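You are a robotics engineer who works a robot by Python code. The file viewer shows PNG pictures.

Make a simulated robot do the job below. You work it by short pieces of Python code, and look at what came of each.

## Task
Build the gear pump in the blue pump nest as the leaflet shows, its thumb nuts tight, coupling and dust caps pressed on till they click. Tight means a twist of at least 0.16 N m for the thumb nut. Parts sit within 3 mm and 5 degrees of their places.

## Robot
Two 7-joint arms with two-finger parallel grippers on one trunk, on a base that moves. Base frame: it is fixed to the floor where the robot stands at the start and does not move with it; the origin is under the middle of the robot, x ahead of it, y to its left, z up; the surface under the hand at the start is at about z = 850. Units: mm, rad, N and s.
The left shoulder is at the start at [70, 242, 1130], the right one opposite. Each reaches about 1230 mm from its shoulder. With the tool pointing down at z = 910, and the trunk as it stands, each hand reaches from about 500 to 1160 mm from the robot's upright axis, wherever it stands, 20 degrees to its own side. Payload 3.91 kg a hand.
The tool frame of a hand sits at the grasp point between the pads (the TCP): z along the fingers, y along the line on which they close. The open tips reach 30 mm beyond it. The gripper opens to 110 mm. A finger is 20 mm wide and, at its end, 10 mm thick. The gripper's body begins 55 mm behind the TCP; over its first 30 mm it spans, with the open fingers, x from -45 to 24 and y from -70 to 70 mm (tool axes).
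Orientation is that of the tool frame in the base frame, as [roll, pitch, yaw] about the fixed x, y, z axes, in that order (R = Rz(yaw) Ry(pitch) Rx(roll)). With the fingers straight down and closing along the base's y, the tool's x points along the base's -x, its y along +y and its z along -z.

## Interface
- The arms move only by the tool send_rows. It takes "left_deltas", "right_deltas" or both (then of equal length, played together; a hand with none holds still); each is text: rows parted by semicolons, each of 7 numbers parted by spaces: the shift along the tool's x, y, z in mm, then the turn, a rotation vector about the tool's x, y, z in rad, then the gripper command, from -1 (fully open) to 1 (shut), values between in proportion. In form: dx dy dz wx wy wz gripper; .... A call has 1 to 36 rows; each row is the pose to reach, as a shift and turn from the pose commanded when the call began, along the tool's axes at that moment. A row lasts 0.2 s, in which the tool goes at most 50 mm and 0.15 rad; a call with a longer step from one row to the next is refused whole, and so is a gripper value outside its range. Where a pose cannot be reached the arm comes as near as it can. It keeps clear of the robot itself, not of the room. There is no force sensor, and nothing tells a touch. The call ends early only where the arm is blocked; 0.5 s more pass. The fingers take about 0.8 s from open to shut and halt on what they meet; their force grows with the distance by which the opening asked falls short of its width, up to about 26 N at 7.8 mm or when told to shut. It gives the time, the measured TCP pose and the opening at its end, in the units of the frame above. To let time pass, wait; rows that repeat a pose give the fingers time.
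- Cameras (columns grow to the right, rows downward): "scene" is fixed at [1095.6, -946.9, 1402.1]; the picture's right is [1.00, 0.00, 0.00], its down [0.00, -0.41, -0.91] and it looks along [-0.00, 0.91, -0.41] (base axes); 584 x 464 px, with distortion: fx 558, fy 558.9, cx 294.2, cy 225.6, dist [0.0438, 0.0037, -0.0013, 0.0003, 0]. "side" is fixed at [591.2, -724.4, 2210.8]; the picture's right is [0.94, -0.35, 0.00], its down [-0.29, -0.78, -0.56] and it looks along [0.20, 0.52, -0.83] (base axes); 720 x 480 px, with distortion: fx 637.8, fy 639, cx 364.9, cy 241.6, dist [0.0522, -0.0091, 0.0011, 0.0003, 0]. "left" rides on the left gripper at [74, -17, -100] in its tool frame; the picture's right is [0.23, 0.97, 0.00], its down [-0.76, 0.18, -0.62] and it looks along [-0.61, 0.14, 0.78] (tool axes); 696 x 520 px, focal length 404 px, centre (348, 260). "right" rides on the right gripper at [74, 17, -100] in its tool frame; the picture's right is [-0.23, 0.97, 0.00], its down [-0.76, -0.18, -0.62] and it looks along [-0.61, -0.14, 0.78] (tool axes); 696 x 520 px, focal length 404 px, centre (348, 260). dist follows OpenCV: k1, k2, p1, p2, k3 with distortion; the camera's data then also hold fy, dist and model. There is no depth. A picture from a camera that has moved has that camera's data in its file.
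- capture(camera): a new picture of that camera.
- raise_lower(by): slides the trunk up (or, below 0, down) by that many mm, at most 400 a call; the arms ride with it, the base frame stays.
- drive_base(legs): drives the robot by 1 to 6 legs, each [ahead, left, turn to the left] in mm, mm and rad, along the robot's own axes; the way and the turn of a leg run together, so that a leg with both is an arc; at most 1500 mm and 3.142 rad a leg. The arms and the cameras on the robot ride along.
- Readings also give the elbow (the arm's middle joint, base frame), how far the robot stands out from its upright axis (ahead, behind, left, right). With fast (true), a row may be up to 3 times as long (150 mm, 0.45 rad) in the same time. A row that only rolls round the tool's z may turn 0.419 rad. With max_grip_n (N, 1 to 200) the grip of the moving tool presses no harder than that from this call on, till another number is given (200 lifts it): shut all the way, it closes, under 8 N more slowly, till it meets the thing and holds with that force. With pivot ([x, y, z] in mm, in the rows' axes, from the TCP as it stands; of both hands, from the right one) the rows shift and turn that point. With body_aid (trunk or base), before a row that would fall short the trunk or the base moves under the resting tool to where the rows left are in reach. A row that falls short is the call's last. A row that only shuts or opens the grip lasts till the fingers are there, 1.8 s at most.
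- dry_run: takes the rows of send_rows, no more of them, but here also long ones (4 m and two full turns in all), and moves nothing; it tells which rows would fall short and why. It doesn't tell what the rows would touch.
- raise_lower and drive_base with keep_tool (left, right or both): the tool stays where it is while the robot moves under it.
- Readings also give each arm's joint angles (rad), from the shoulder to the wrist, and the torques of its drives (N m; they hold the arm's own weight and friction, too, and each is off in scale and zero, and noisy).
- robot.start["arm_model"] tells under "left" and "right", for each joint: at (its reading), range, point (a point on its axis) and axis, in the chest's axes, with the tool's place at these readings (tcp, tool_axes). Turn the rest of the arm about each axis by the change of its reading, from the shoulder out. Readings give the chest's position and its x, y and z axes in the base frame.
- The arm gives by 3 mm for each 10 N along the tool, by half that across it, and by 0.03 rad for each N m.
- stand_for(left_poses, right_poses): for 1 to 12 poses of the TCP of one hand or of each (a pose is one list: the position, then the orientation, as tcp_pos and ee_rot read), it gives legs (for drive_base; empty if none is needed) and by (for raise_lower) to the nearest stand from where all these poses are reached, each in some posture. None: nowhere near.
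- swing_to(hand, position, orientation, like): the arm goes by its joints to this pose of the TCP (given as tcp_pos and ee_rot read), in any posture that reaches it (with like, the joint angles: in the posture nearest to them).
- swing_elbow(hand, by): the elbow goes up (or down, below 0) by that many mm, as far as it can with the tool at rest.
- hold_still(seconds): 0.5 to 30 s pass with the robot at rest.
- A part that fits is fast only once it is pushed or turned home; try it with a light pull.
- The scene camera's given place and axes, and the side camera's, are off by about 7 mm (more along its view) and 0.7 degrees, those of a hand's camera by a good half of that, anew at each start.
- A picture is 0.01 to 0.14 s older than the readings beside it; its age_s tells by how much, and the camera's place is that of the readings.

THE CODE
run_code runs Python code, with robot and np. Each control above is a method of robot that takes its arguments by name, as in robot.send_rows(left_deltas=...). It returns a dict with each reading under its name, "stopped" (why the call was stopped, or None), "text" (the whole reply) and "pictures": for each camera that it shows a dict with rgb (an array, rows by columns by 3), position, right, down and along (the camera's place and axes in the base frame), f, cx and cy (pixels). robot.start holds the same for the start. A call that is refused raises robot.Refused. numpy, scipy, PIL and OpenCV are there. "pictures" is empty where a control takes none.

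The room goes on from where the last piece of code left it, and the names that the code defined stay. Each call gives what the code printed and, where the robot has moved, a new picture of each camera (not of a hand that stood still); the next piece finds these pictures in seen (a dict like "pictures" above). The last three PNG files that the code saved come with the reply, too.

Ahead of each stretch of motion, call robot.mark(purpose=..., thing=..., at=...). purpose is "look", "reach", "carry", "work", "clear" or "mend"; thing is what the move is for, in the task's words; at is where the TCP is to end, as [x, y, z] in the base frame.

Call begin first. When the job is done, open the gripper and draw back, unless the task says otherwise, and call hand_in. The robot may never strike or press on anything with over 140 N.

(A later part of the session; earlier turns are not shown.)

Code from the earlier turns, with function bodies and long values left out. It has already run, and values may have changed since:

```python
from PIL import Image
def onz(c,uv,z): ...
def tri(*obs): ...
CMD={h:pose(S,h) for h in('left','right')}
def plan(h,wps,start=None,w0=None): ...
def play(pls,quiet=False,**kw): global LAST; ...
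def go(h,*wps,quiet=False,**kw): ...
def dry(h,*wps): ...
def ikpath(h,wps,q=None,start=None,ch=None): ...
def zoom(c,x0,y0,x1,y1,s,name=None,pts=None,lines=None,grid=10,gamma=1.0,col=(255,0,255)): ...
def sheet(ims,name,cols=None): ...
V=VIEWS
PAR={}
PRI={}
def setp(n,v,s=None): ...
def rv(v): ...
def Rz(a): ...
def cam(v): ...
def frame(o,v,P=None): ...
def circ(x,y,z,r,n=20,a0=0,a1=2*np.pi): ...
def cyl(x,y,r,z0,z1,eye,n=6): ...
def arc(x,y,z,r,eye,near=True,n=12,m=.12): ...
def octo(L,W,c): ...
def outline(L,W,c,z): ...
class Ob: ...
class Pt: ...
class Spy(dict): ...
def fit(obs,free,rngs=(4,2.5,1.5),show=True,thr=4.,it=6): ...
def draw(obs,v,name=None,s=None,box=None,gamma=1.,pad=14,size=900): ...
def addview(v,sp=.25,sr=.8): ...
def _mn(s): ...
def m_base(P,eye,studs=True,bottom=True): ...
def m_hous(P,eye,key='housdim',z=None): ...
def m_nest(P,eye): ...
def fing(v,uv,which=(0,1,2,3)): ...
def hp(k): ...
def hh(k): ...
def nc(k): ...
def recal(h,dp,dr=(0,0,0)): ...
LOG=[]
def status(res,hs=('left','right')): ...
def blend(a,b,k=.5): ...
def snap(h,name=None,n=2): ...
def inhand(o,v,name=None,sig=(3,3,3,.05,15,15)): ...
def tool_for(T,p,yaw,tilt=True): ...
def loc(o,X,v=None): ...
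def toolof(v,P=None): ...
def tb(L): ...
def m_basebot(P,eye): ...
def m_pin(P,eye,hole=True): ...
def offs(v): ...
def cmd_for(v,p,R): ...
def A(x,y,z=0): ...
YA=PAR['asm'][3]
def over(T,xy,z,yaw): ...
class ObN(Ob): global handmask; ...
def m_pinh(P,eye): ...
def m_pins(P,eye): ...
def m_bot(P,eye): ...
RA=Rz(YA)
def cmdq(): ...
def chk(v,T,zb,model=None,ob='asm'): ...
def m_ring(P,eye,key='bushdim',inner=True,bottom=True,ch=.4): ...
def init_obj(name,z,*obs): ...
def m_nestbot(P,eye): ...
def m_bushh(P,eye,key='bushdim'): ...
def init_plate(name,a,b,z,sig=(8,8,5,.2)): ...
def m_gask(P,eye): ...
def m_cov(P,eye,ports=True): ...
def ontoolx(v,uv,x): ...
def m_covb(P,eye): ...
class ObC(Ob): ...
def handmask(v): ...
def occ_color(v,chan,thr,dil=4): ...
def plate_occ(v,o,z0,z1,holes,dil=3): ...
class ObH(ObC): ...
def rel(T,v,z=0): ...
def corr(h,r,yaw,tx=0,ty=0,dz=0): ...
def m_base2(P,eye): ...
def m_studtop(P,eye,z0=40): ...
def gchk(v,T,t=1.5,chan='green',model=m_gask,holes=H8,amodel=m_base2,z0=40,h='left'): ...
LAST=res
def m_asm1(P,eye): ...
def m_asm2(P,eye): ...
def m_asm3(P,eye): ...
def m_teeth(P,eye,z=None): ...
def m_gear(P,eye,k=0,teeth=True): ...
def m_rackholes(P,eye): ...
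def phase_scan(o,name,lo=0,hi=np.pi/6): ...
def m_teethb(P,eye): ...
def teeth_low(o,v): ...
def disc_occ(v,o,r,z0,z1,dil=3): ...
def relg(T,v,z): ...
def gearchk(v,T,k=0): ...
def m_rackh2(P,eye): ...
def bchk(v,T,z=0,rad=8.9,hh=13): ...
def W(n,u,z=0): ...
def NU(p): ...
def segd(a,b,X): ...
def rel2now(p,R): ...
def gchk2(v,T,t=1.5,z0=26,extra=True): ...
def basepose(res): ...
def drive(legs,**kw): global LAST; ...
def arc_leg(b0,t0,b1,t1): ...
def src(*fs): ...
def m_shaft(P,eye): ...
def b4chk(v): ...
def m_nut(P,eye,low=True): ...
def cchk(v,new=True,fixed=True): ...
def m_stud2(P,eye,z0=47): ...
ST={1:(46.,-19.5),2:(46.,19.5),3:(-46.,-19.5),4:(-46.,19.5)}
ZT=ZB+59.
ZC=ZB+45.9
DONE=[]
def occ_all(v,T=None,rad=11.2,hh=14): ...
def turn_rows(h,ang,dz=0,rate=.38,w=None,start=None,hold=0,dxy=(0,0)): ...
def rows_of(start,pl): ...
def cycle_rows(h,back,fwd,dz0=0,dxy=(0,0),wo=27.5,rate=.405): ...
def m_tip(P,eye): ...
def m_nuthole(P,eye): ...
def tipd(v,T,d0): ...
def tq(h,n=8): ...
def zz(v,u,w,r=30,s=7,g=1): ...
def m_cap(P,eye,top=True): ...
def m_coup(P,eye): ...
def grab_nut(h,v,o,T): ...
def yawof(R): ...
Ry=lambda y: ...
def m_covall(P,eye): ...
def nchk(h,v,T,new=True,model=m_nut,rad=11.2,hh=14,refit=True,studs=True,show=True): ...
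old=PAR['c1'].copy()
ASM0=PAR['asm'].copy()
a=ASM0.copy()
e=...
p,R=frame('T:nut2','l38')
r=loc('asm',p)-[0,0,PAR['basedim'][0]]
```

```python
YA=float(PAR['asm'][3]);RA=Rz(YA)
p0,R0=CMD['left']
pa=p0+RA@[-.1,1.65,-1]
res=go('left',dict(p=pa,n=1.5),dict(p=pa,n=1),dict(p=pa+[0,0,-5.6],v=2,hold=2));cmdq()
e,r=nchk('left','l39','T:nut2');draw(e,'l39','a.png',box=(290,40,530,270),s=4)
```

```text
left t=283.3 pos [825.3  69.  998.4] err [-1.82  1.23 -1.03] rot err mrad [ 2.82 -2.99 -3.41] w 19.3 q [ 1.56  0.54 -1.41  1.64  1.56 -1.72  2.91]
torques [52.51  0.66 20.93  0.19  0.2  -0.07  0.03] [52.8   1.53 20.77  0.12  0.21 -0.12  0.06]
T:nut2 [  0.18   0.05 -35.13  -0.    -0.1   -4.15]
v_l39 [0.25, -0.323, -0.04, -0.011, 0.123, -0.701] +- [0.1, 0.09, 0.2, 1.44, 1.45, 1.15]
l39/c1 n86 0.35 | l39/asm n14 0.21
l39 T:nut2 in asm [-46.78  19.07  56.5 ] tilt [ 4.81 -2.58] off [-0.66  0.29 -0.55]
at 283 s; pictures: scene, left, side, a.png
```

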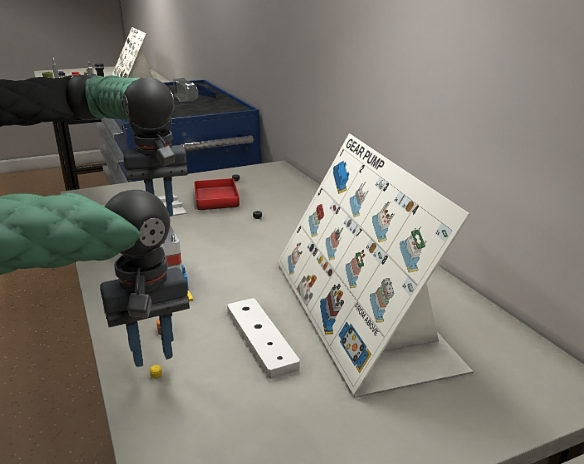

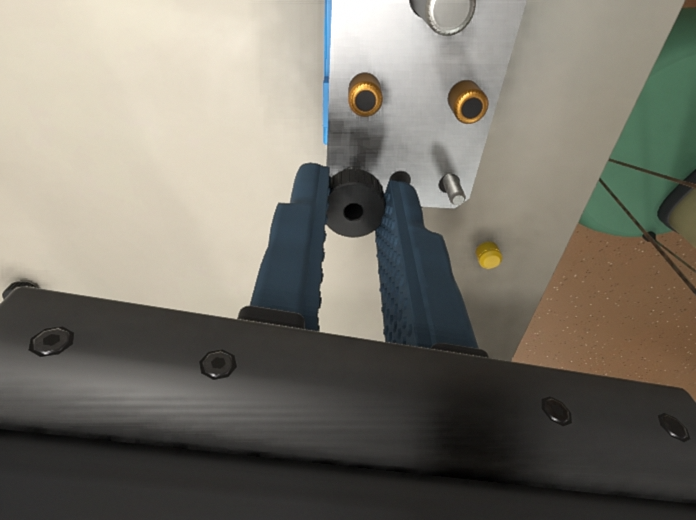

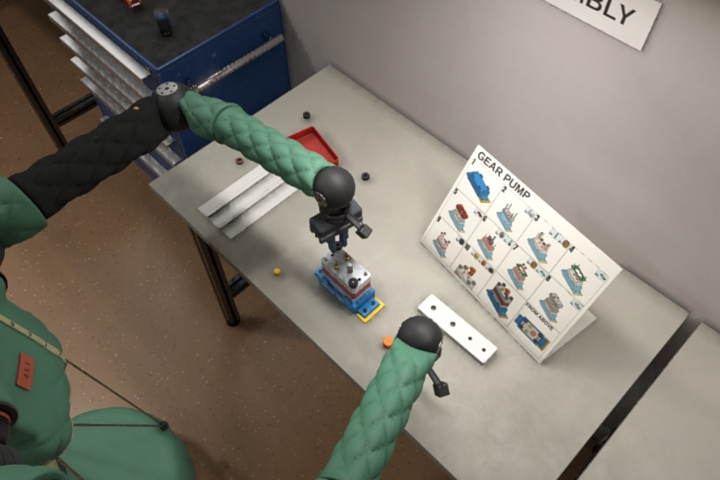

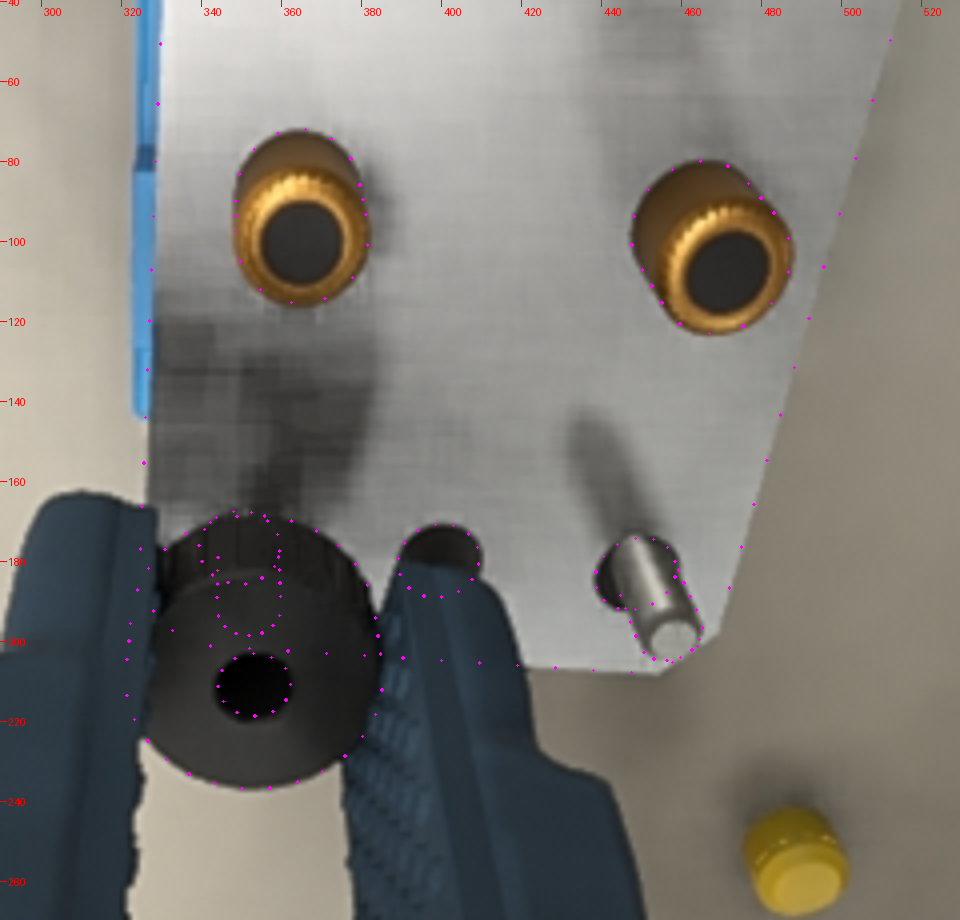

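```python
p0,R0=CMD['left']
res=go('left',dict(p=p0+RA@[.55,.3,48.6-r[2]],v=2.5,hold=1));cmdq()
e,r=nchk('left','l40','T:nut2');print('tip',tipd('l40','T:nut2',4.8))
ok=49<r[2]<51.5
if ok:
    p0=CMD['left'][0]
    robot.mark(purpose="work",thing="thumb nut",at=[float(p0[0]),float(p0[1]),float(ZC+35)])
    pl=turn_rows('left',5.8,-.7,.405)
    d=robot.dry_run(left_deltas=rows_of(CMD['left'],pl));print(d['text'])
    if 'short' not in d['text']:
        res=play({'left':pl});cmdq()
        e,r=nchk('left','l41','T:nut2');print('tip',tipd('l41','T:nut2',3.8))
        ims=[zoom(V[v],333,195,373,225,10,grid=5) for v in('l40','l41')];sheet(ims,'b.png',2)
```

```text
left t=284.6 pos [827.4  67.7 992.2] err [-0.22  0.32  0.67] rot err mrad [ 2.33 -1.05 -3.41] w 19.3 q [ 1.55  0.54 -1.42  1.64  1.55 -1.71  2.91]
torques [52.8   1.53 20.77  0.12  0.21 -0.12  0.06] [52.35 -1.6  20.25 -0.08  0.11  0.19  0.1 ]
T:nut2 [  0.19   0.05 -35.15  -0.    -0.39  -3.61]
v_l40 [-0.447, 0.371, 0.419, 0.128, 0.454, -0.524] +- [0.1, 0.08, 0.2, 1.46, 1.45, 1.13]
l40/c1 n75 0.36 | l40/asm n15 0.14
l40 T:nut2 in asm [-46.43  19.52  49.89] tilt [ 4.66 -1.54] off [-0.55  0.53  0.75]
tip 4.774613640052793
every row is in reach
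left t=288.2 pos [826.6  66.6 991. ] err [-1.02 -0.78  0.17] rot err mrad [1.91 3.86 0.41] w 19.3 q [ 1.57  0.54 -1.43  1.64  1.57 -1.71 -2.88]
torques [52.35 -1.6  20.25 -0.08  0.11  0.19  0.1 ] [52.34  0.41 19.36 -0.25 -0.06 -0.01  0.15]
T:nut2 [  0.11   0.13 -35.09  -0.    -0.13  -4.5 ]
v_l41 [0.009, 0.872, 0.277, -0.301, 0.253, -0.575] +- [0.12, 0.07, 0.25, 1.43, 1.41, 1.23]
l41/c1 n78 0.38 | l41/asm n0 0.00
l41 T:nut2 in asm [-46.24  19.34  48.85] tilt [5.77 3.06] off [-0.5   0.48  0.36]
tip 4.064714083128778
at 288 s; pictures: scene, left, side, b.png
```

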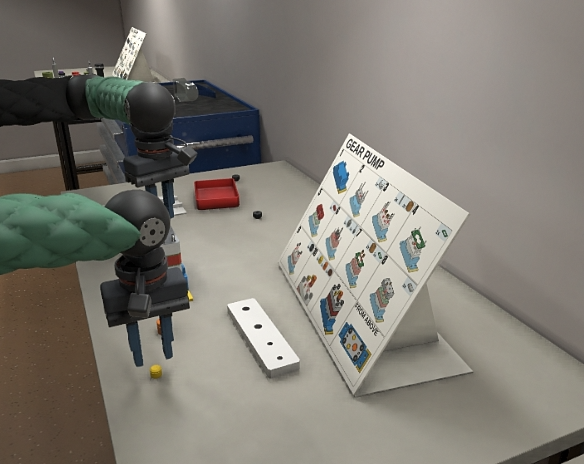

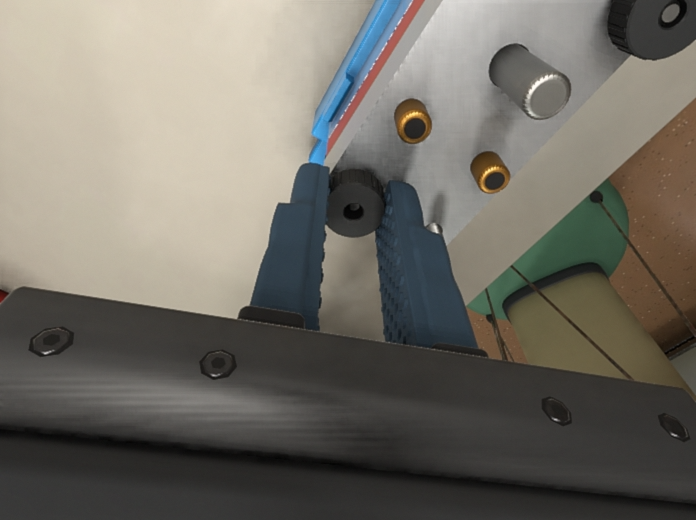

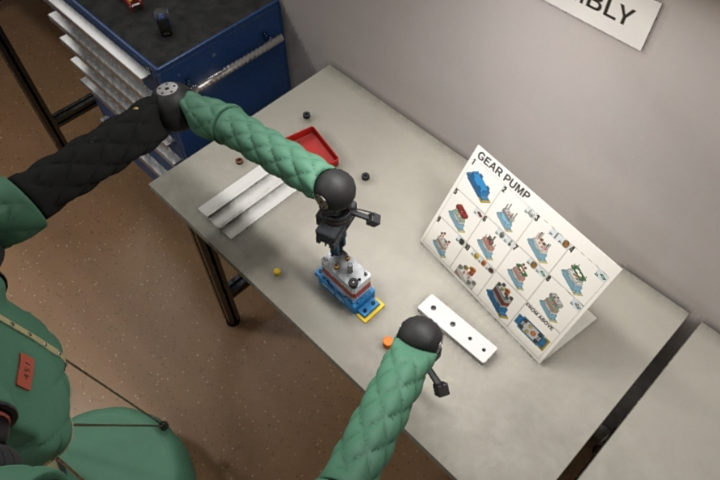

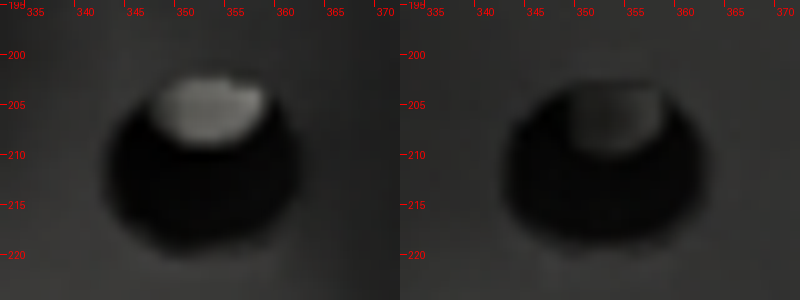

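```python
TQ0={'left':.072,'right':.095}
def strokes(h,T,views,d0,ang=5.8,dz0=.5):
    for v in views:
        res=play({h:cycle_rows(h,ang,ang,dz0=dz0)});dz0=0;t7=LOG[-1][5][6]-TQ0[h]
        e,r=nchk(h,v,T,show=False);d0=tipd(v,T,d0-.9);print('tip %.2f tq7 %.2f'%(d0,t7),LOG[-1][5])
        if res['stopped'] or abs(t7)>.15 or abs(PAR[T][0])>1.5: print('stop');break
    return d0
d0=strokes('left','T:nut2',['l42','l43','l44'],4.0)
ims=[zoom(V[v],333,195,373,225,10,grid=5,gamma=.6) for v in('l41','l42','l43','l44') if v in V];sheet(ims,'b.png',2)
```

```text
left t=296.4 pos [827.8  66.6 988.1] err [ 0.18 -0.78 -2.31] rot err mrad [ 1.84  2.45 -0.59] w 20.8 q [ 1.57  0.54 -1.43  1.64  1.57 -1.7  -2.89]
T:nut2 [  0.63   0.13 -34.79  -0.     0.11  -1.63]
l42 T:nut2 in asm [-46.41  19.27  47.78] tilt [2.49 2.04] off [-0.3   0.24 -0.59]
tip 3.38 tq7 0.04 [54.14  1.44 21.79 -0.66 -0.26 -0.32  0.11]
left t=304.8 pos [827.6  66.7 988.3] err [-0.02 -0.68 -1.18] rot err mrad [-0.35 -1.11 -5.59] w 20.7 q [ 1.57  0.54 -1.44  1.64  1.57 -1.7  -2.89]
T:nut2 [  0.25   0.09 -35.07  -0.    -0.71  -1.95]
l43 T:nut2 in asm [-46.09  19.3   47.34] tilt [1.4  0.13] off [-0.48  0.24  0.17]
tip 2.01 tq7 0.18 [49.84  3.05 18.54 -1.02 -0.49 -0.82  0.25]
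stop
at 305 s; pictures: scene, side, b.png
```

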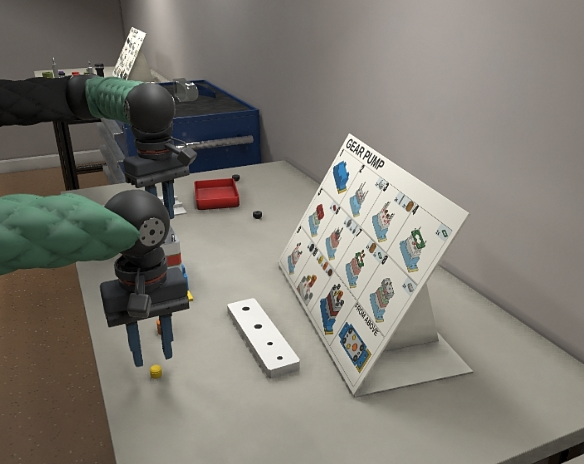

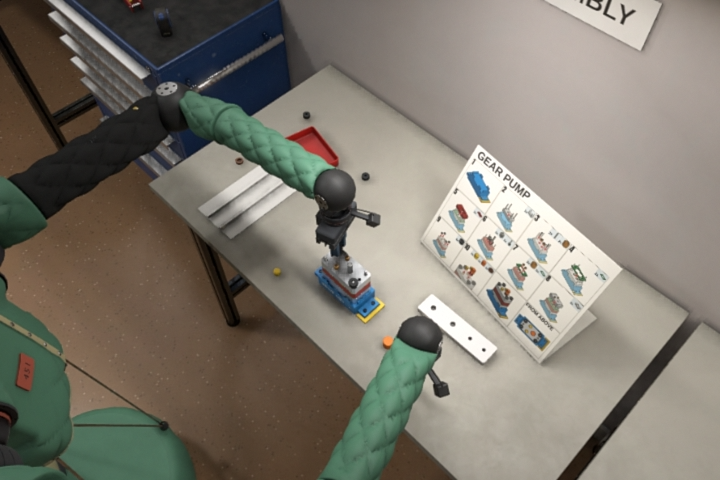

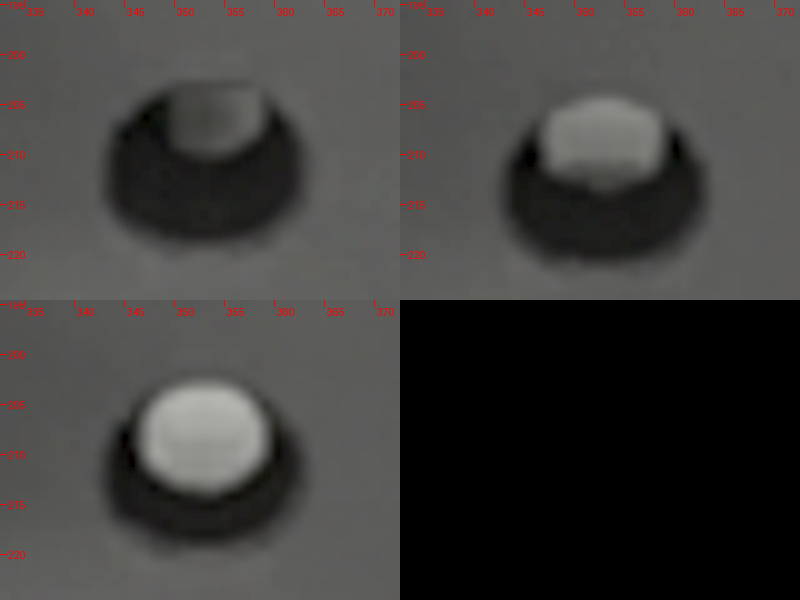

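```python
SG={'left':-1,'right':1}
def strokes(h,T,views,d0,ang=5.8,dz0=.5):
    for v in views:
        res=play({h:cycle_rows(h,ang,ang,dz0=dz0)});dz0=0;t7=SG[h]*(LOG[-1][5][6]-TQ0[h])
        e,r=nchk(h,v,T,show=False);d0=tipd(v,T,d0-.9);print('tip %.2f twist %.2f'%(d0,t7),LOG[-1][5])
        if res['stopped'] or t7>.13 or abs(PAR[T][0])>1.5: print('stop');break
    return d0,t7
def final(h,T,v,d0,a1=3.2,a2=2.0,back=5.8,dz0=.2):
    pl=cycle_rows(h,back,0,dz0=dz0);p1,R1=pl[-1][:2]
    # one stroke that slows where the nut meets the cover
    ang=[];a=0;rate=.14
    while a<a1+a2-1e-6:
        rem=a1+a2-a;rate=min(rate+.14,.4 if a<a1-.4 else .25,max(.08,rem*.6));a=min(a+rate,a1+a2);ang.append(a)
    pl+=[(p1+[0,0,-min(a,a1)/2/np.pi],R1@Rz(a),0.) for a in ang]
    res=play({h:pl[:19]},quiet=True);res=play({h:pl[19:]}) if len(pl)>36 else res
    return res
d0,t7=strokes('left','T:nut2',['l44'],2.0,dz0=.4)
def final_rows(h,a1,a2,back=5.8,dz0=.2):
    pl=cycle_rows(h,back,0,dz0=dz0);p1,R1=pl[-1][:2];ang=[];a=0;rate=0
    while a<a1+a2-1e-6:
        rem=a1+a2-a;rate=min(rate+.15,.405 if a<a1 else .3,max(.1,rem*.65));a=min(a+rate,a1+a2);ang.append(a)
    return pl+[(p1+[0,0,-min(a,a1)/2/np.pi],R1@Rz(a),0.) for a in ang]
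del final
a1=np.clip((d0-.55)*2*np.pi,1,4.2);pl=final_rows('left',a1,min(1.7,5.8-a1));print(a1,len(pl))
if t7<.13 and len(pl)<=38:
    if len(pl)<=36: res=play({'left':pl})
    else: res=play({'left':pl[:18]},quiet=True);res=play({'left':pl[18:]})
    t7=SG['left']*(LOG[-1][5][6]-TQ0['left'])
    e,r=nchk('left','l45','T:nut2',show=False);d0=tipd('l45','T:nut2',.5);print('tip %.2f twist %.2f'%(d0,t7),LOG[-1][5])
ims=[zoom(V[v],310,160,400,245,6,grid=10,gamma=.55) for v in('l44','l45') if v in V];sheet(ims,'b.png',2)
```

```text
left t=313.0 pos [827.7  67.  988. ] err [ 0.08 -0.38 -0.96] rot err mrad [ 0.51  3.93 -5.59] w 19.5 q [ 1.57  0.54 -1.44  1.64  1.57 -1.7  -2.89]
T:nut2 [  0.03   0.2  -35.19  -0.    -2.57  -1.99]
l44 T:nut2 in asm [-46.08  19.22  46.64] tilt [3.31 0.63] off [-0.53  0.42  0.12]
tip 0.98 twist -0.08 [54.42  1.75 21.13 -1.06 -0.33  0.11  0.15]
2.7072155244637512 34
left t=320.7 pos [828.1  67.  987.9] err [ 0.48 -0.38 -0.83] rot err mrad [2.2  1.37 5.62] w 20.2 q [ 1.56  0.54 -1.43  1.64  1.57 -1.71 -1.49]
T:nut2 [  0.29   0.07 -35.19  -0.    -1.57  -2.49]
l45 T:nut2 in asm [-45.24  19.71  46.6 ] tilt [2.35 3.24] off [ 0.24 -0.1   0.3 ]
tip 0.66 twist -0.08 [52.57 -0.34 19.99 -0.1   0.04  0.3   0.15]
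at 321 s; pictures: scene, left, side, b.png
```

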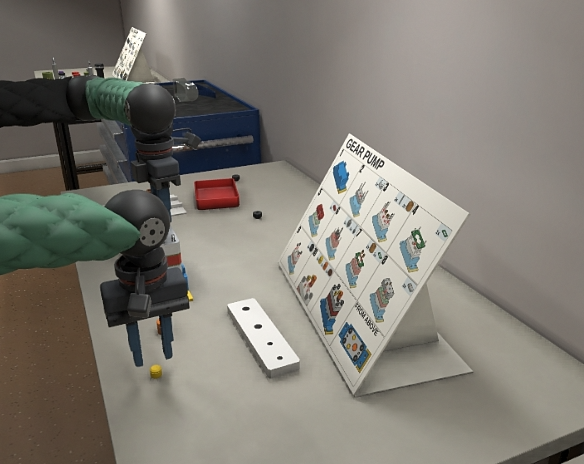

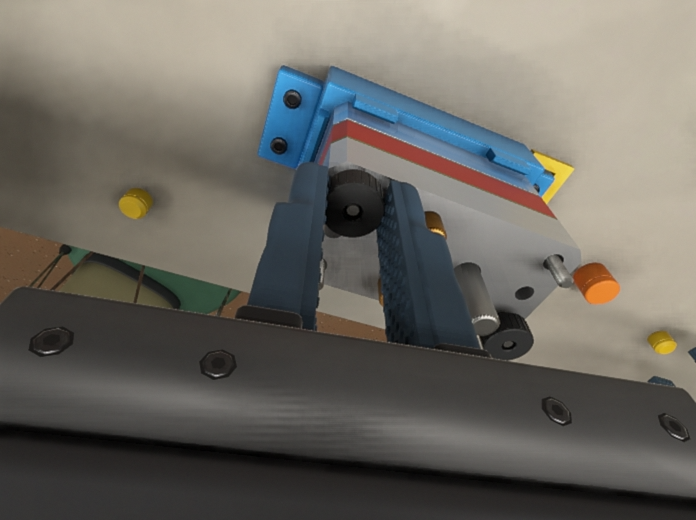

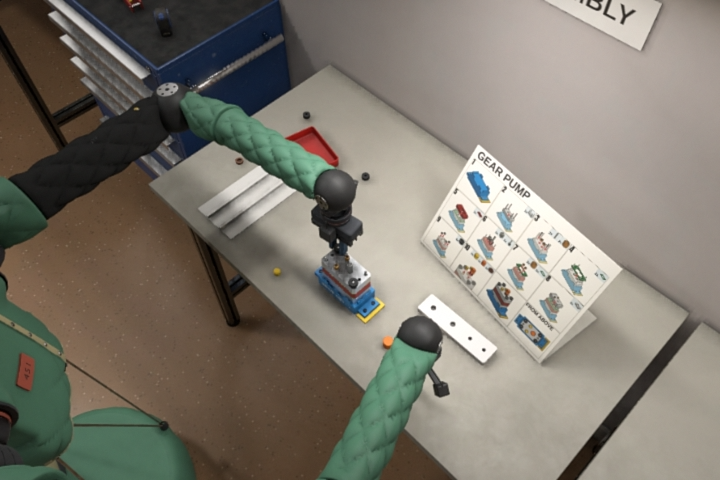

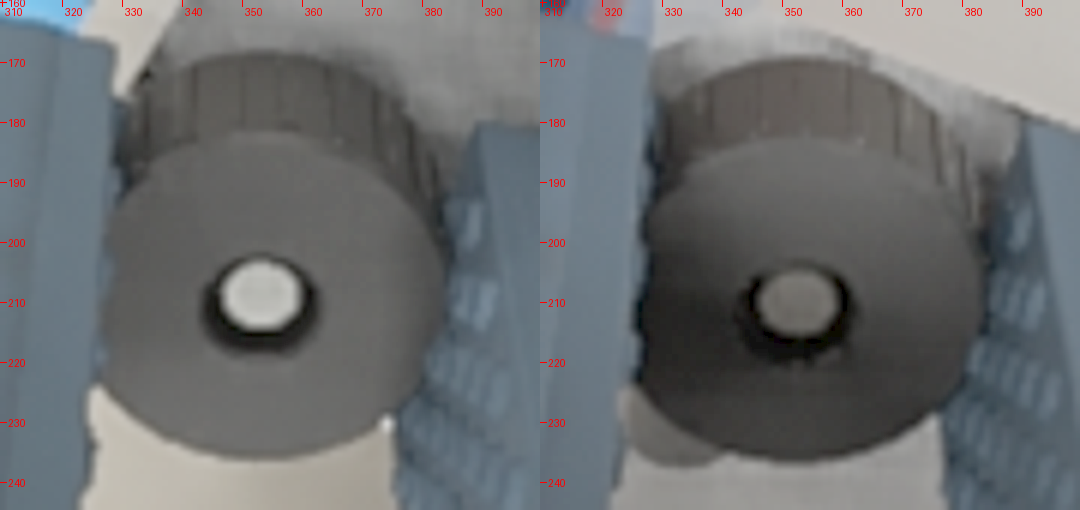

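```python
res=play({'left':turn_rows('left',.65,0,.2)});cmdq()
e,r=nchk('left','l46','T:nut2',show=False);print(tipd('l46','T:nut2',.5))
ims=[zoom(V[v],310,160,400,245,7,grid=10,gamma=.55) for v in('l45','l46')];sheet(ims,'b.png',2)
```

```text
left t=321.9 pos [828.1  66.8 987.5] err [ 0.48 -0.58 -1.23] rot err mrad [1.68 0.85 7.62] w 21.2 q [ 1.57  0.54 -1.44  1.64  1.57 -1.7  -2.14]
torques [52.57 -0.34 19.99 -0.1   0.04  0.3   0.15] [51.48  1.43 20.16 -0.08 -0.01 -0.2  -0.04]
T:nut2 [  0.5    0.02 -34.98  -0.    -0.88  -0.52]
l46 T:nut2 in asm [-45.82  19.5   46.58] tilt [1.28 0.36] off [0.08 0.14 0.08]
0.6886631447160533
at 322 s; pictures: scene, left, side, b.png
```

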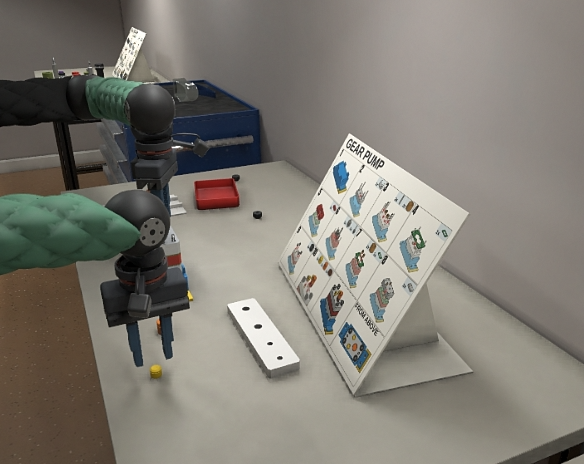

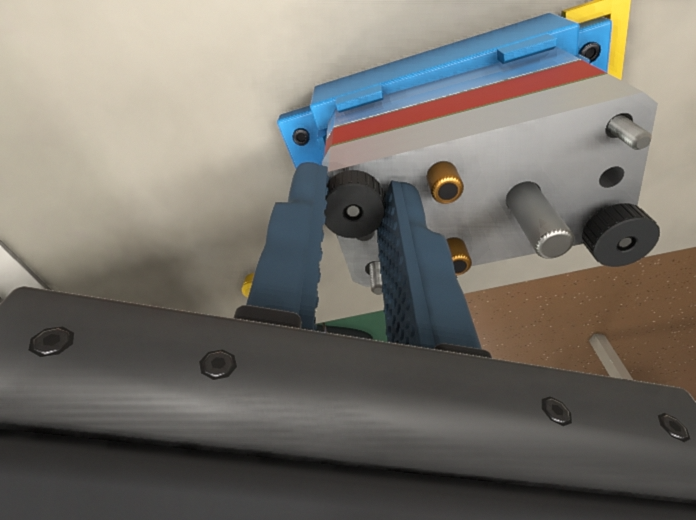

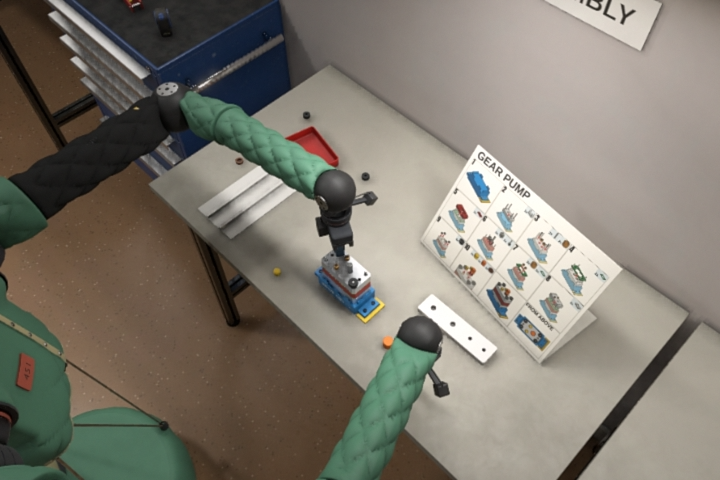

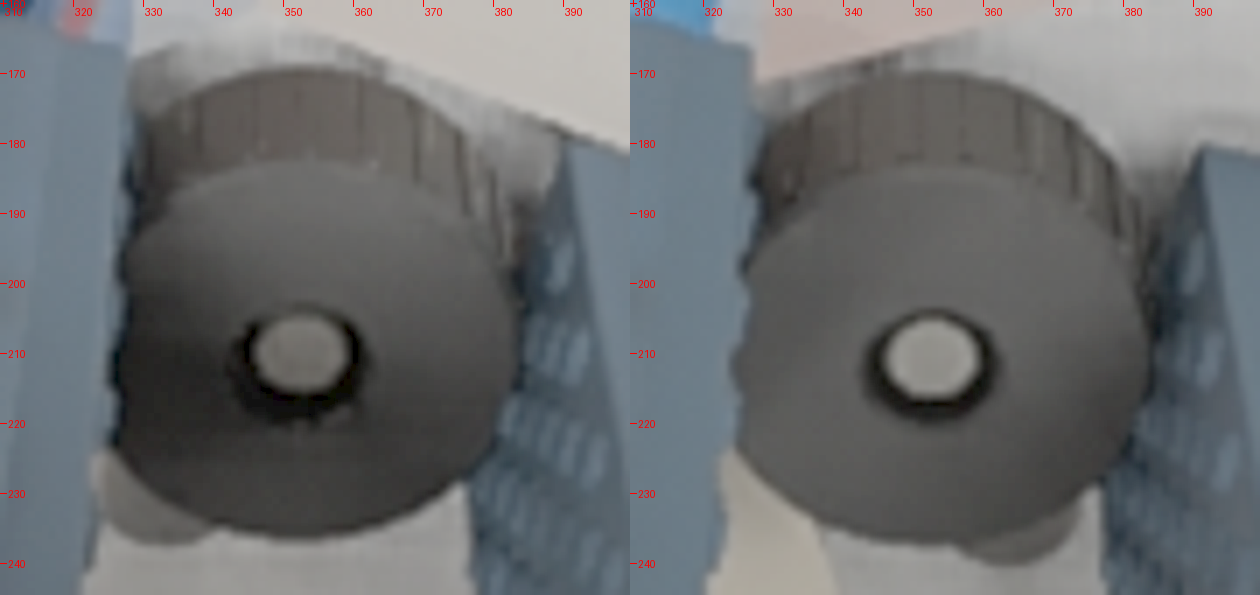

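```python
DONE.append((-46,19.5,11.2,46,60.5))
snap('side','sd46',8);snap('scene','sc46',8)
setp('nut3',[992,327,849.8,0],[10,10,1e-6,1e-6]);setp('nut4',[912,607,849.8,0],[10,10,1e-6,1e-6])
X,er=tri((cam('sd46'),(365.3,175.8)),(cam('sc46'),(257.5,212.5)));print(X,er);setp('nut3',[X[0],X[1],849.8,0],[10,10,1e-6,1e-6])
X,er=tri((cam('sd46'),(306.3,114.5)),(cam('sc46'),(236.3,176)));print(X,er);setp('nut4',[X[0],X[1],849.8,0],[10,10,1e-6,1e-6])
def m_nuto(P,eye):
    ro,ri,h,z0=P['nutdim']
    return [arc(0,0,h-.3,ro,eye,False,14),arc(0,0,z0+.3,ro,eye,True,12)]+cyl(0,0,ro,z0+1.5,h-1.5,eye,3)
def m_seal(P,eye,inner=True):
    ro,ri,h=P['sealdim']
    return cyl(0,0,ro,1,h-1,eye,2)+[arc(0,0,h-.4,ro,eye,False,12),arc(0,0,.4,ro,eye,True,12)]+([circ(0,0,h,ri,16)] if inner else [])
setp('sealdim',[10,6.2,6],[2,1,2]);setp('seal',[681,511,849.8,0],[10,10,1e-6,1e-6])
L=[('sd46','nut3',m_nuto),('sc46','nut3',m_nuto),('r1','nut3',m_nuto),('sd46','nut4',m_nuto),('sc46','nut4',m_nuto),('l0','nut4',m_nuto),('sd46','seal',m_seal),('scl30','seal',m_seal),('l0','seal',m_seal)]
e=[ObN(v,o,m) for v,o,m in L]
fit(e,['nut3','nut4','seal','sealdim'],rngs=(3,2,1.5))
ims=[]
for (v,o,m),e_ in zip(L,e):
    draw([e_],v,'t.png',size=380,pad=6,gamma=.7);ims.append(Image.open('t.png').copy())
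sheet(ims,'a.png',3)
```

```text
[995.47 325.6  863.55] [1.1, 1.1]
[916.77 605.03 861.97] [1.4, 1.4]
nut3 [994.776, 327.854, 849.8, 0.0] +- [0.15, 0.15, 0.0, 0.0]
nut4 [915.153, 605.31, 849.8, 0.0] +- [0.28, 0.26, 0.0, 0.0]
seal [685.165, 510.263, 849.8, 0.0] +- [0.25, 0.25, 0.0, 0.0]
sealdim [10.348, 9.133, 4.295] +- [0.24, 0.24, 0.51]
sd46/nut3 n32 0.23 | sc46/nut3 n32 0.17 | r1/nut3 n32 0.10 | sd46/nut4 n32 0.30 | sc46/nut4 n32 0.24 | l0/nut4 n32 0.25 | sd46/seal n44 0.22 | scl30/seal n44 0.50 | l0/seal n41 0.79
at 322 s; pictures: t.png, a.png
```

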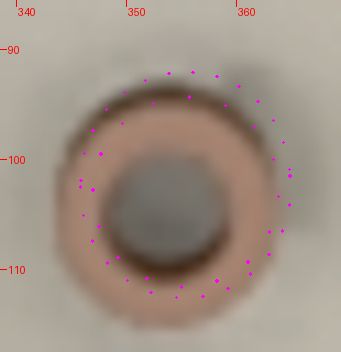

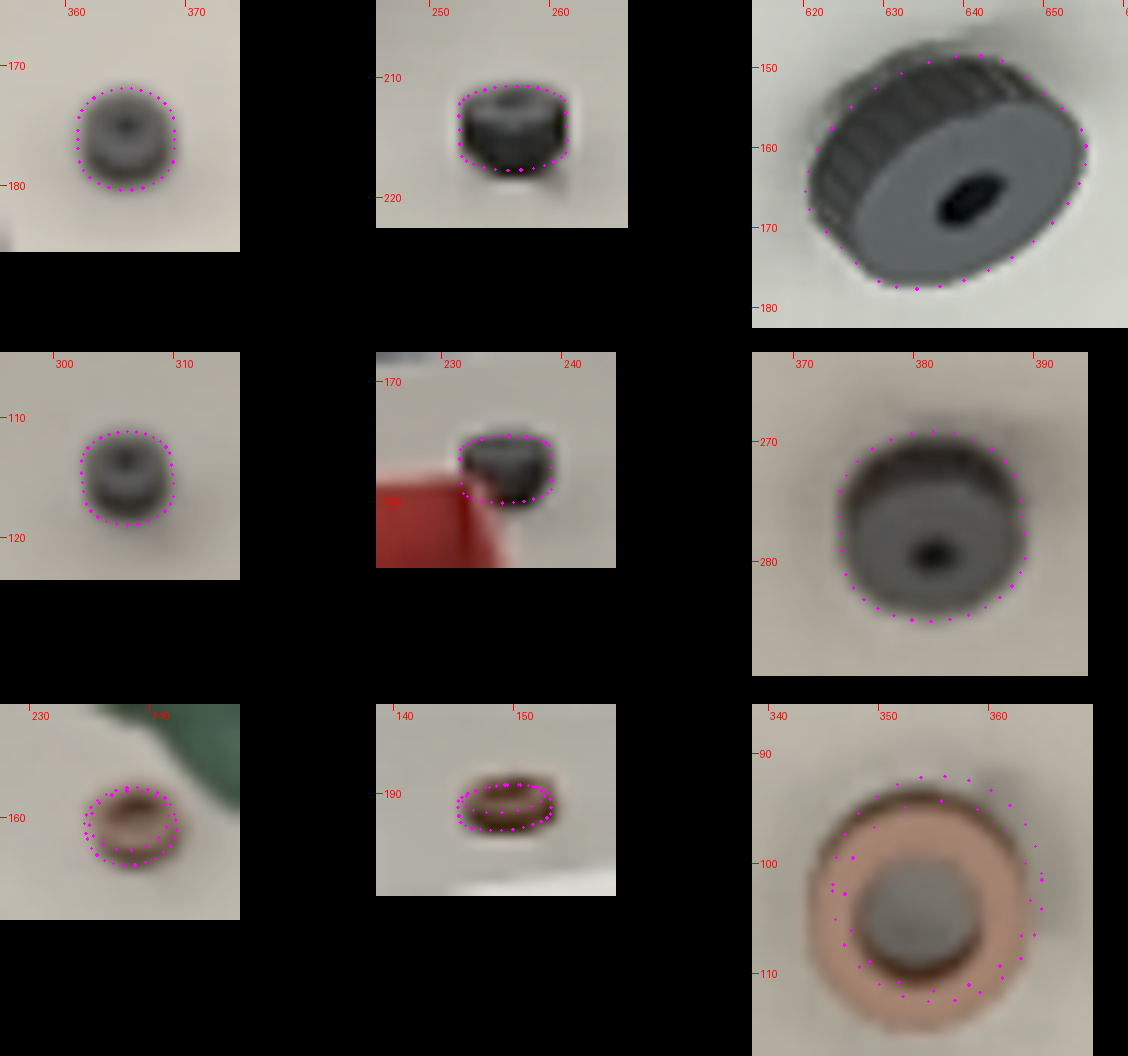

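```python
X=onz(cam('l0'),(353.5,105.3),855.8);print(X)
setp('sealdim',[11,6.4,6],[1,.5,1.5]);setp('seal',[X[0],X[1],849.8,0],[5,5,1e-6,1e-6])
fit(e[6:],['seal','sealdim'],rngs=(2,1.5))
n3=PAR['nut3'];tg3=np.array([n3[0],n3[1],849.8+4.5+30.4])
p0,R0=CMD['left'];y0=yawof(R0);y0=y0-2*np.pi if y0>0 else y0;print(y0)
wl=[dict(p=p0+[0,0,16],v=14),dict(p=p0+[6,14,30],R=Ry(y0+.14),v=22,a=.145),dict(p=p0+[70,115,26],R=Ry(y0+.85),v=36,a=.145),dict(p=tg3+[-14,-22,72],R=Ry(y0+1.75),w=38,v=36,a=.145),dict(p=tg3+[0,0,28],R=Ry(y0+2.1),v=20,a=.145,hold=2)]
pl=[(p0,R0,27.5)]+plan('left',wl,w0=27.5);print(len(pl),ikpath('left',wl))
d=robot.dry_run(left_deltas=rows_of(CMD['left'],pl));print(d['text'])
robot.mark(purpose="clear",thing="thumb nut",at=[float(x) for x in p0+[6,14,30]])
res=play({'left':pl[:5]},quiet=True) if False else None
robot.mark(purpose="reach",thing="thumb nut",at=[float(x) for x in tg3])
res=play({'left':pl})
snap('left','l47',3)
e=[Ob('l47','nut3',m_nut)];setp('nut3',PAR['nut3'].copy(),[3,3,1e-6,1e-6]);fit(e,['nut3'],rngs=(8,4,2,1.5));draw(e,'l47','a.png',gamma=.6,size=450);print(offs('l47')[0])
```

```text
[687.38 508.63 855.8 ]
seal [687.047, 508.763, 849.8, 0.0] +- [0.18, 0.16, 0.0, 0.0]
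sealdim [11.068, 6.522, 6.835] +- [0.15, 0.17, 0.47]
sd46/seal n43 0.47 | scl30/seal n43 0.29 | l0/seal n44 0.09
-3.237215524463751
21 [ 1.5   0.62 -1.45  1.11  1.49 -1.61 -0.66]
every row is in reach
left t=327.5 pos [995.4 327.2 912.7] err [ 0.62 -0.65  0.  ] rot err mrad [-2.06 -0.3  -2.38] w 37.8 q [ 1.51  0.64 -1.46  1.15  1.49 -1.61 -0.63]
nut3 [994.344, 327.579, 849.8, 0.0] +- [0.07, 0.07, 0.0, 0.0]
l47/nut3 n44 0.18
[ 0.31 -0.33  0.  ]
at 327 s; pictures: scene, left, side, a.png
```

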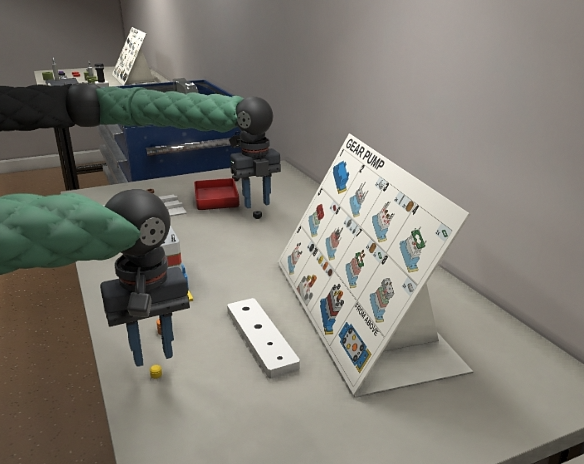

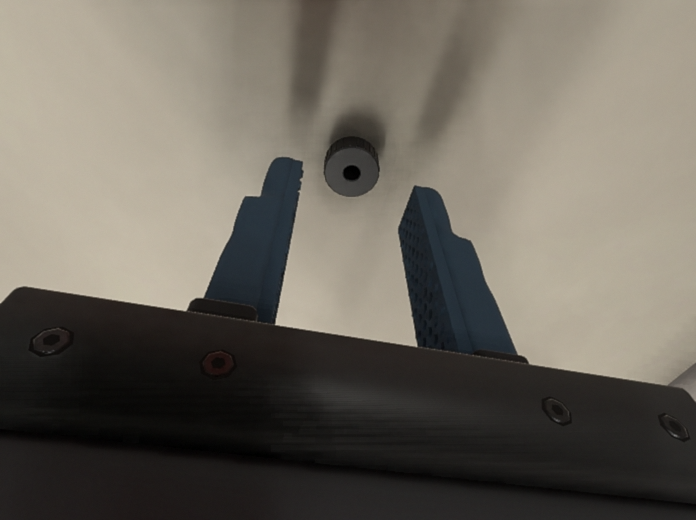

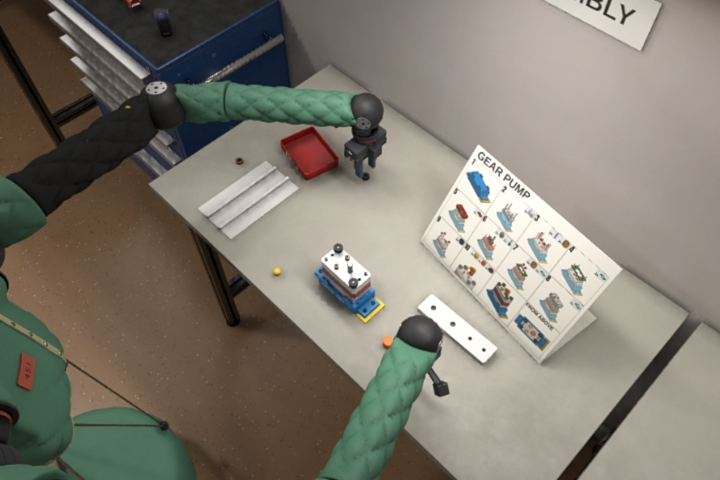

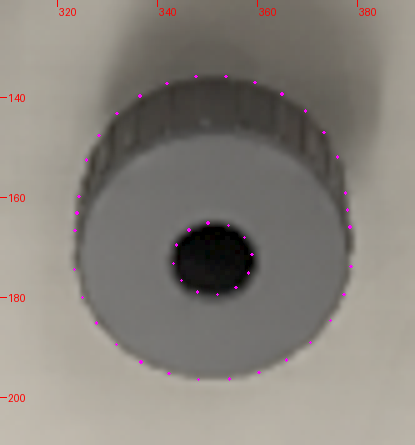

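```python
def grab_nut(h,v,o,T):
    res=go(h,dict(w=0,hold=1))
    snap(h,v,3);setp(T,[0,0,-35.1,0,0,-2],[1.5,1,.4,1e-4,5,5]);fit([Ob(v,T,m_nut)],[T],rngs=(4,3,1.5))
    setp(T,PAR[T].copy(),[.3,.3,.3,1e-4,8,8])
n3=PAR['nut3'];tg3=np.array([n3[0],n3[1],849.8+4.5+30.4])
wl=cmd_for('l47',tg3,CMD['left'][1]);wl.update(v=12,hold=1,R=CMD['left'][1])
res=go('left',wl)
grab_nut('left','l48','nut3','T:nut3')
pN,RN2=tool_for('T:nut3',A(*ST[2])*[1,1,0]+[0,0,ZT+4.5],.8,tilt=False)
p0,R0=CMD['left'];y0=yawof(R0)
wl=[dict(p=p0+[0,0,14],v=12),dict(p=p0+[-14,-40,80],R=Ry(y0+.36),v=32,a=.145),dict(p=pN+RA@[-40,75,16],R=Ry(.38),v=38,a=.145),dict(p=pN+RA@[-2,10,8],R=Ry(.8),v=26,a=.145),dict(p=pN,v=10,hold=3)]
d=dry('left',*wl);print(ikpath('left',wl))
if 'short' not in d['text'] and 18<LAST['left_grip_width']<23:
    robot.mark(purpose="carry",thing="thumb nut",at=[float(pN[0]),float(pN[1]),float(ZC+35)])
    res=go('left',*wl);cmdq()
    e,r=nchk('left','l49','T:nut3');draw(e,'l49','a.png')
```

```text
left t=328.5 pos [993.6 328.1 885.3] err [-0.43  0.19  0.6 ] rot err mrad [-2.06 -0.3  -2.38] w 37.8 q [ 1.48  0.64 -1.46  1.15  1.47 -1.58 -0.63]
left t=329.3 pos [993.8 328.1 885.6] err [-0.23  0.19  0.9 ] rot err mrad [-2.06 -0.3  -2.38] w 20.8 q [ 1.48  0.64 -1.46  1.15  1.47 -1.58 -0.63]
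T:nut3 [0.431, -0.059, -34.998, -0.0, 0.03, -2.009] +- [0.21, 0.14, 0.34, 0.0, 4.94, 4.88]
l48/T:nut3 n27 0.11
every row is in reach
[ 1.56  0.36 -1.4   1.43  1.54 -1.73  1.87]
left t=334.2 pos [ 863.   -17.9 1005.4] err [-0.28 -0.91 -0.41] rot err mrad [ 1.13 -0.27  0.59] w 20.8 q [ 1.56  0.36 -1.39  1.47  1.53 -1.74  1.89]
torques [57.37  2.71 18.67  1.35  0.1  -0.19  0.12] [55.76  0.66 20.28  0.74  0.18 -0.12  0.02]
T:nut3 [  0.46  -0.05 -35.04  -0.    -0.61  -1.93]
v_l49 [-0.371, 0.093, -0.188, 0.391, 0.332, -1.226] +- [0.1, 0.1, 0.19, 1.31, 1.35, 0.94]
l49/c1 n132 0.29 | l49/asm n15 0.25
l49 T:nut3 in asm [46.08 18.92 63.13] tilt [ 1.12 -2.21] off [-0.51 -0.36 -0.4 ]
at 334 s; pictures: scene, left, side, a.png
```

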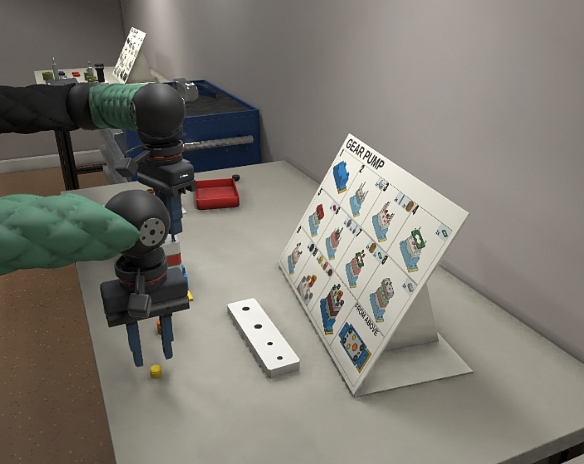

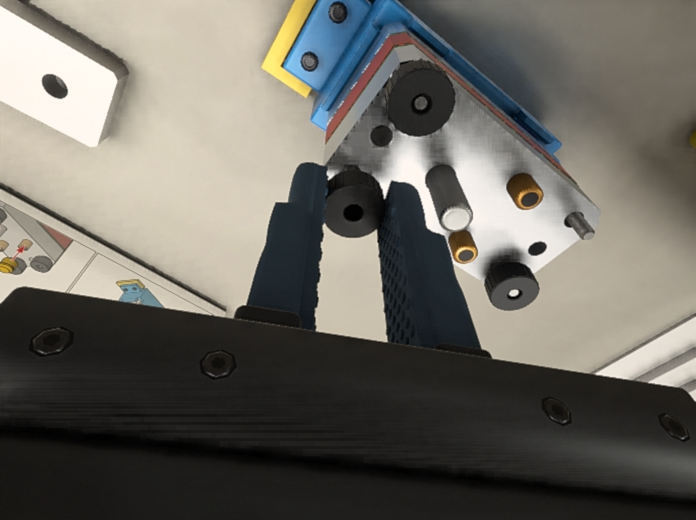

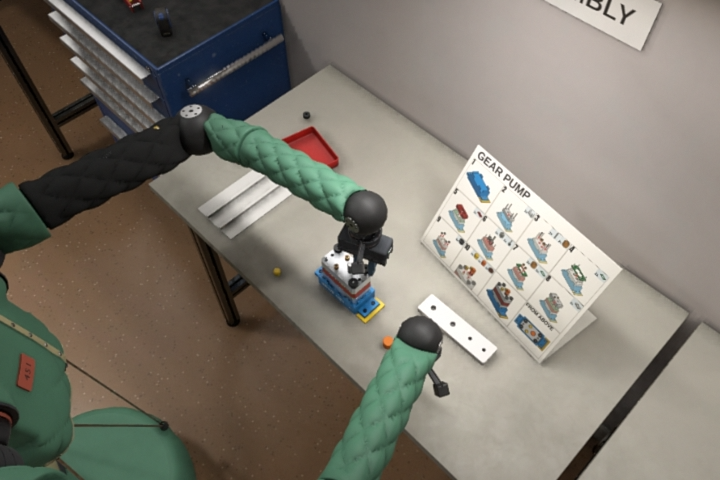

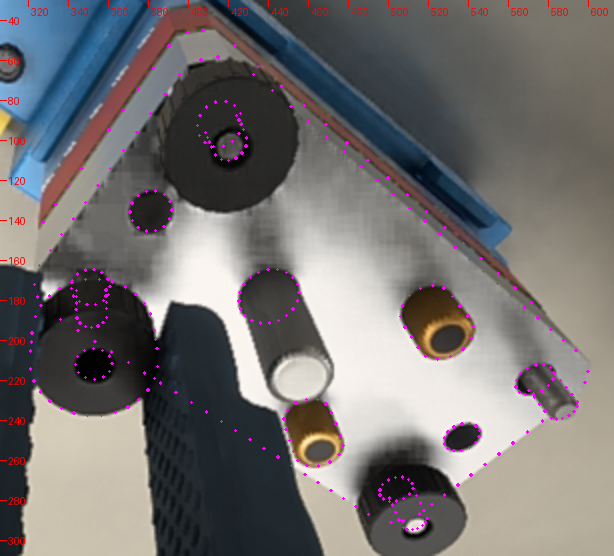

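```python
def start_nut(h,T,k,r,v1,v2,gain=.85):
    p0,R0=CMD[h];d=np.array([ST[k][0]-r[0],ST[k][1]-r[1],0])*gain
    pa=p0+RA@d+[0,0,-1.2];t0=LOG[-1][5][0]
    go(h,dict(p=pa,n=1.5),dict(p=pa+[0,0,56.3-r[2]+1.2],v=2,hold=1));cmdq()
    e,r=nchk(h,v1,T,show=False)
    if r[2]>57.6 or LOG[-1][5][0]<t0-2.5: print('NOT IN');return False,r
    p0,R0=CMD[h];d=np.array([ST[k][0]-r[0],ST[k][1]-r[1],0])*.7
    go(h,dict(p=p0+RA@d+[0,0,48.6-r[2]],v=2.5,hold=1));cmdq()
    e,r=nchk(h,v2,T,show=False);print('tip',tipd(v2,T,4.8))
    return 49<r[2]<51.5,r
ok,r=start_nut('left','T:nut3',2,r,'l50','l51')
zoom(V['l51'],290,120,440,270,5,'a.png',gamma=.6)
```

```text
left t=335.9 pos [864.2 -16.  999.6] err [0.5  0.74 0.62] rot err mrad [ 1.13 -0.27  0.59] w 20.8 q [ 1.55  0.36 -1.39  1.46  1.52 -1.74  1.89]
torques [55.76  0.66 20.28  0.74  0.18 -0.12  0.02] [55.93  1.18 20.47  0.43  0.03 -0.13  0.04]
T:nut3 [  0.42   0.01 -35.02  -0.    -0.83  -2.15]
l50 T:nut3 in asm [45.74 19.98 57.01] tilt [ 0.96 -2.53] off [-0.02  0.1   0.3 ]
left t=337.2 pos [863.9 -17.9 993. ] err [ 0.44 -0.86  2.43] rot err mrad [ 2.57 -1.66  0.59] w 21.2 q [ 1.56  0.37 -1.41  1.47  1.53 -1.72  1.89]
torques [55.93  1.18 20.47  0.43  0.03 -0.13  0.04] [53.    0.16 18.48  1.22  0.66 -0.52  0.07]
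T:nut3 [  0.35  -0.15 -35.03  -0.     1.32  -4.5 ]
l51 T:nut3 in asm [46.21 19.63 50.75] tilt [ 5.26 -4.59] off [ 0.02 -0.07  2.46]
tip 4.463787943957301
at 337 s; pictures: scene, left, side, a.png
```

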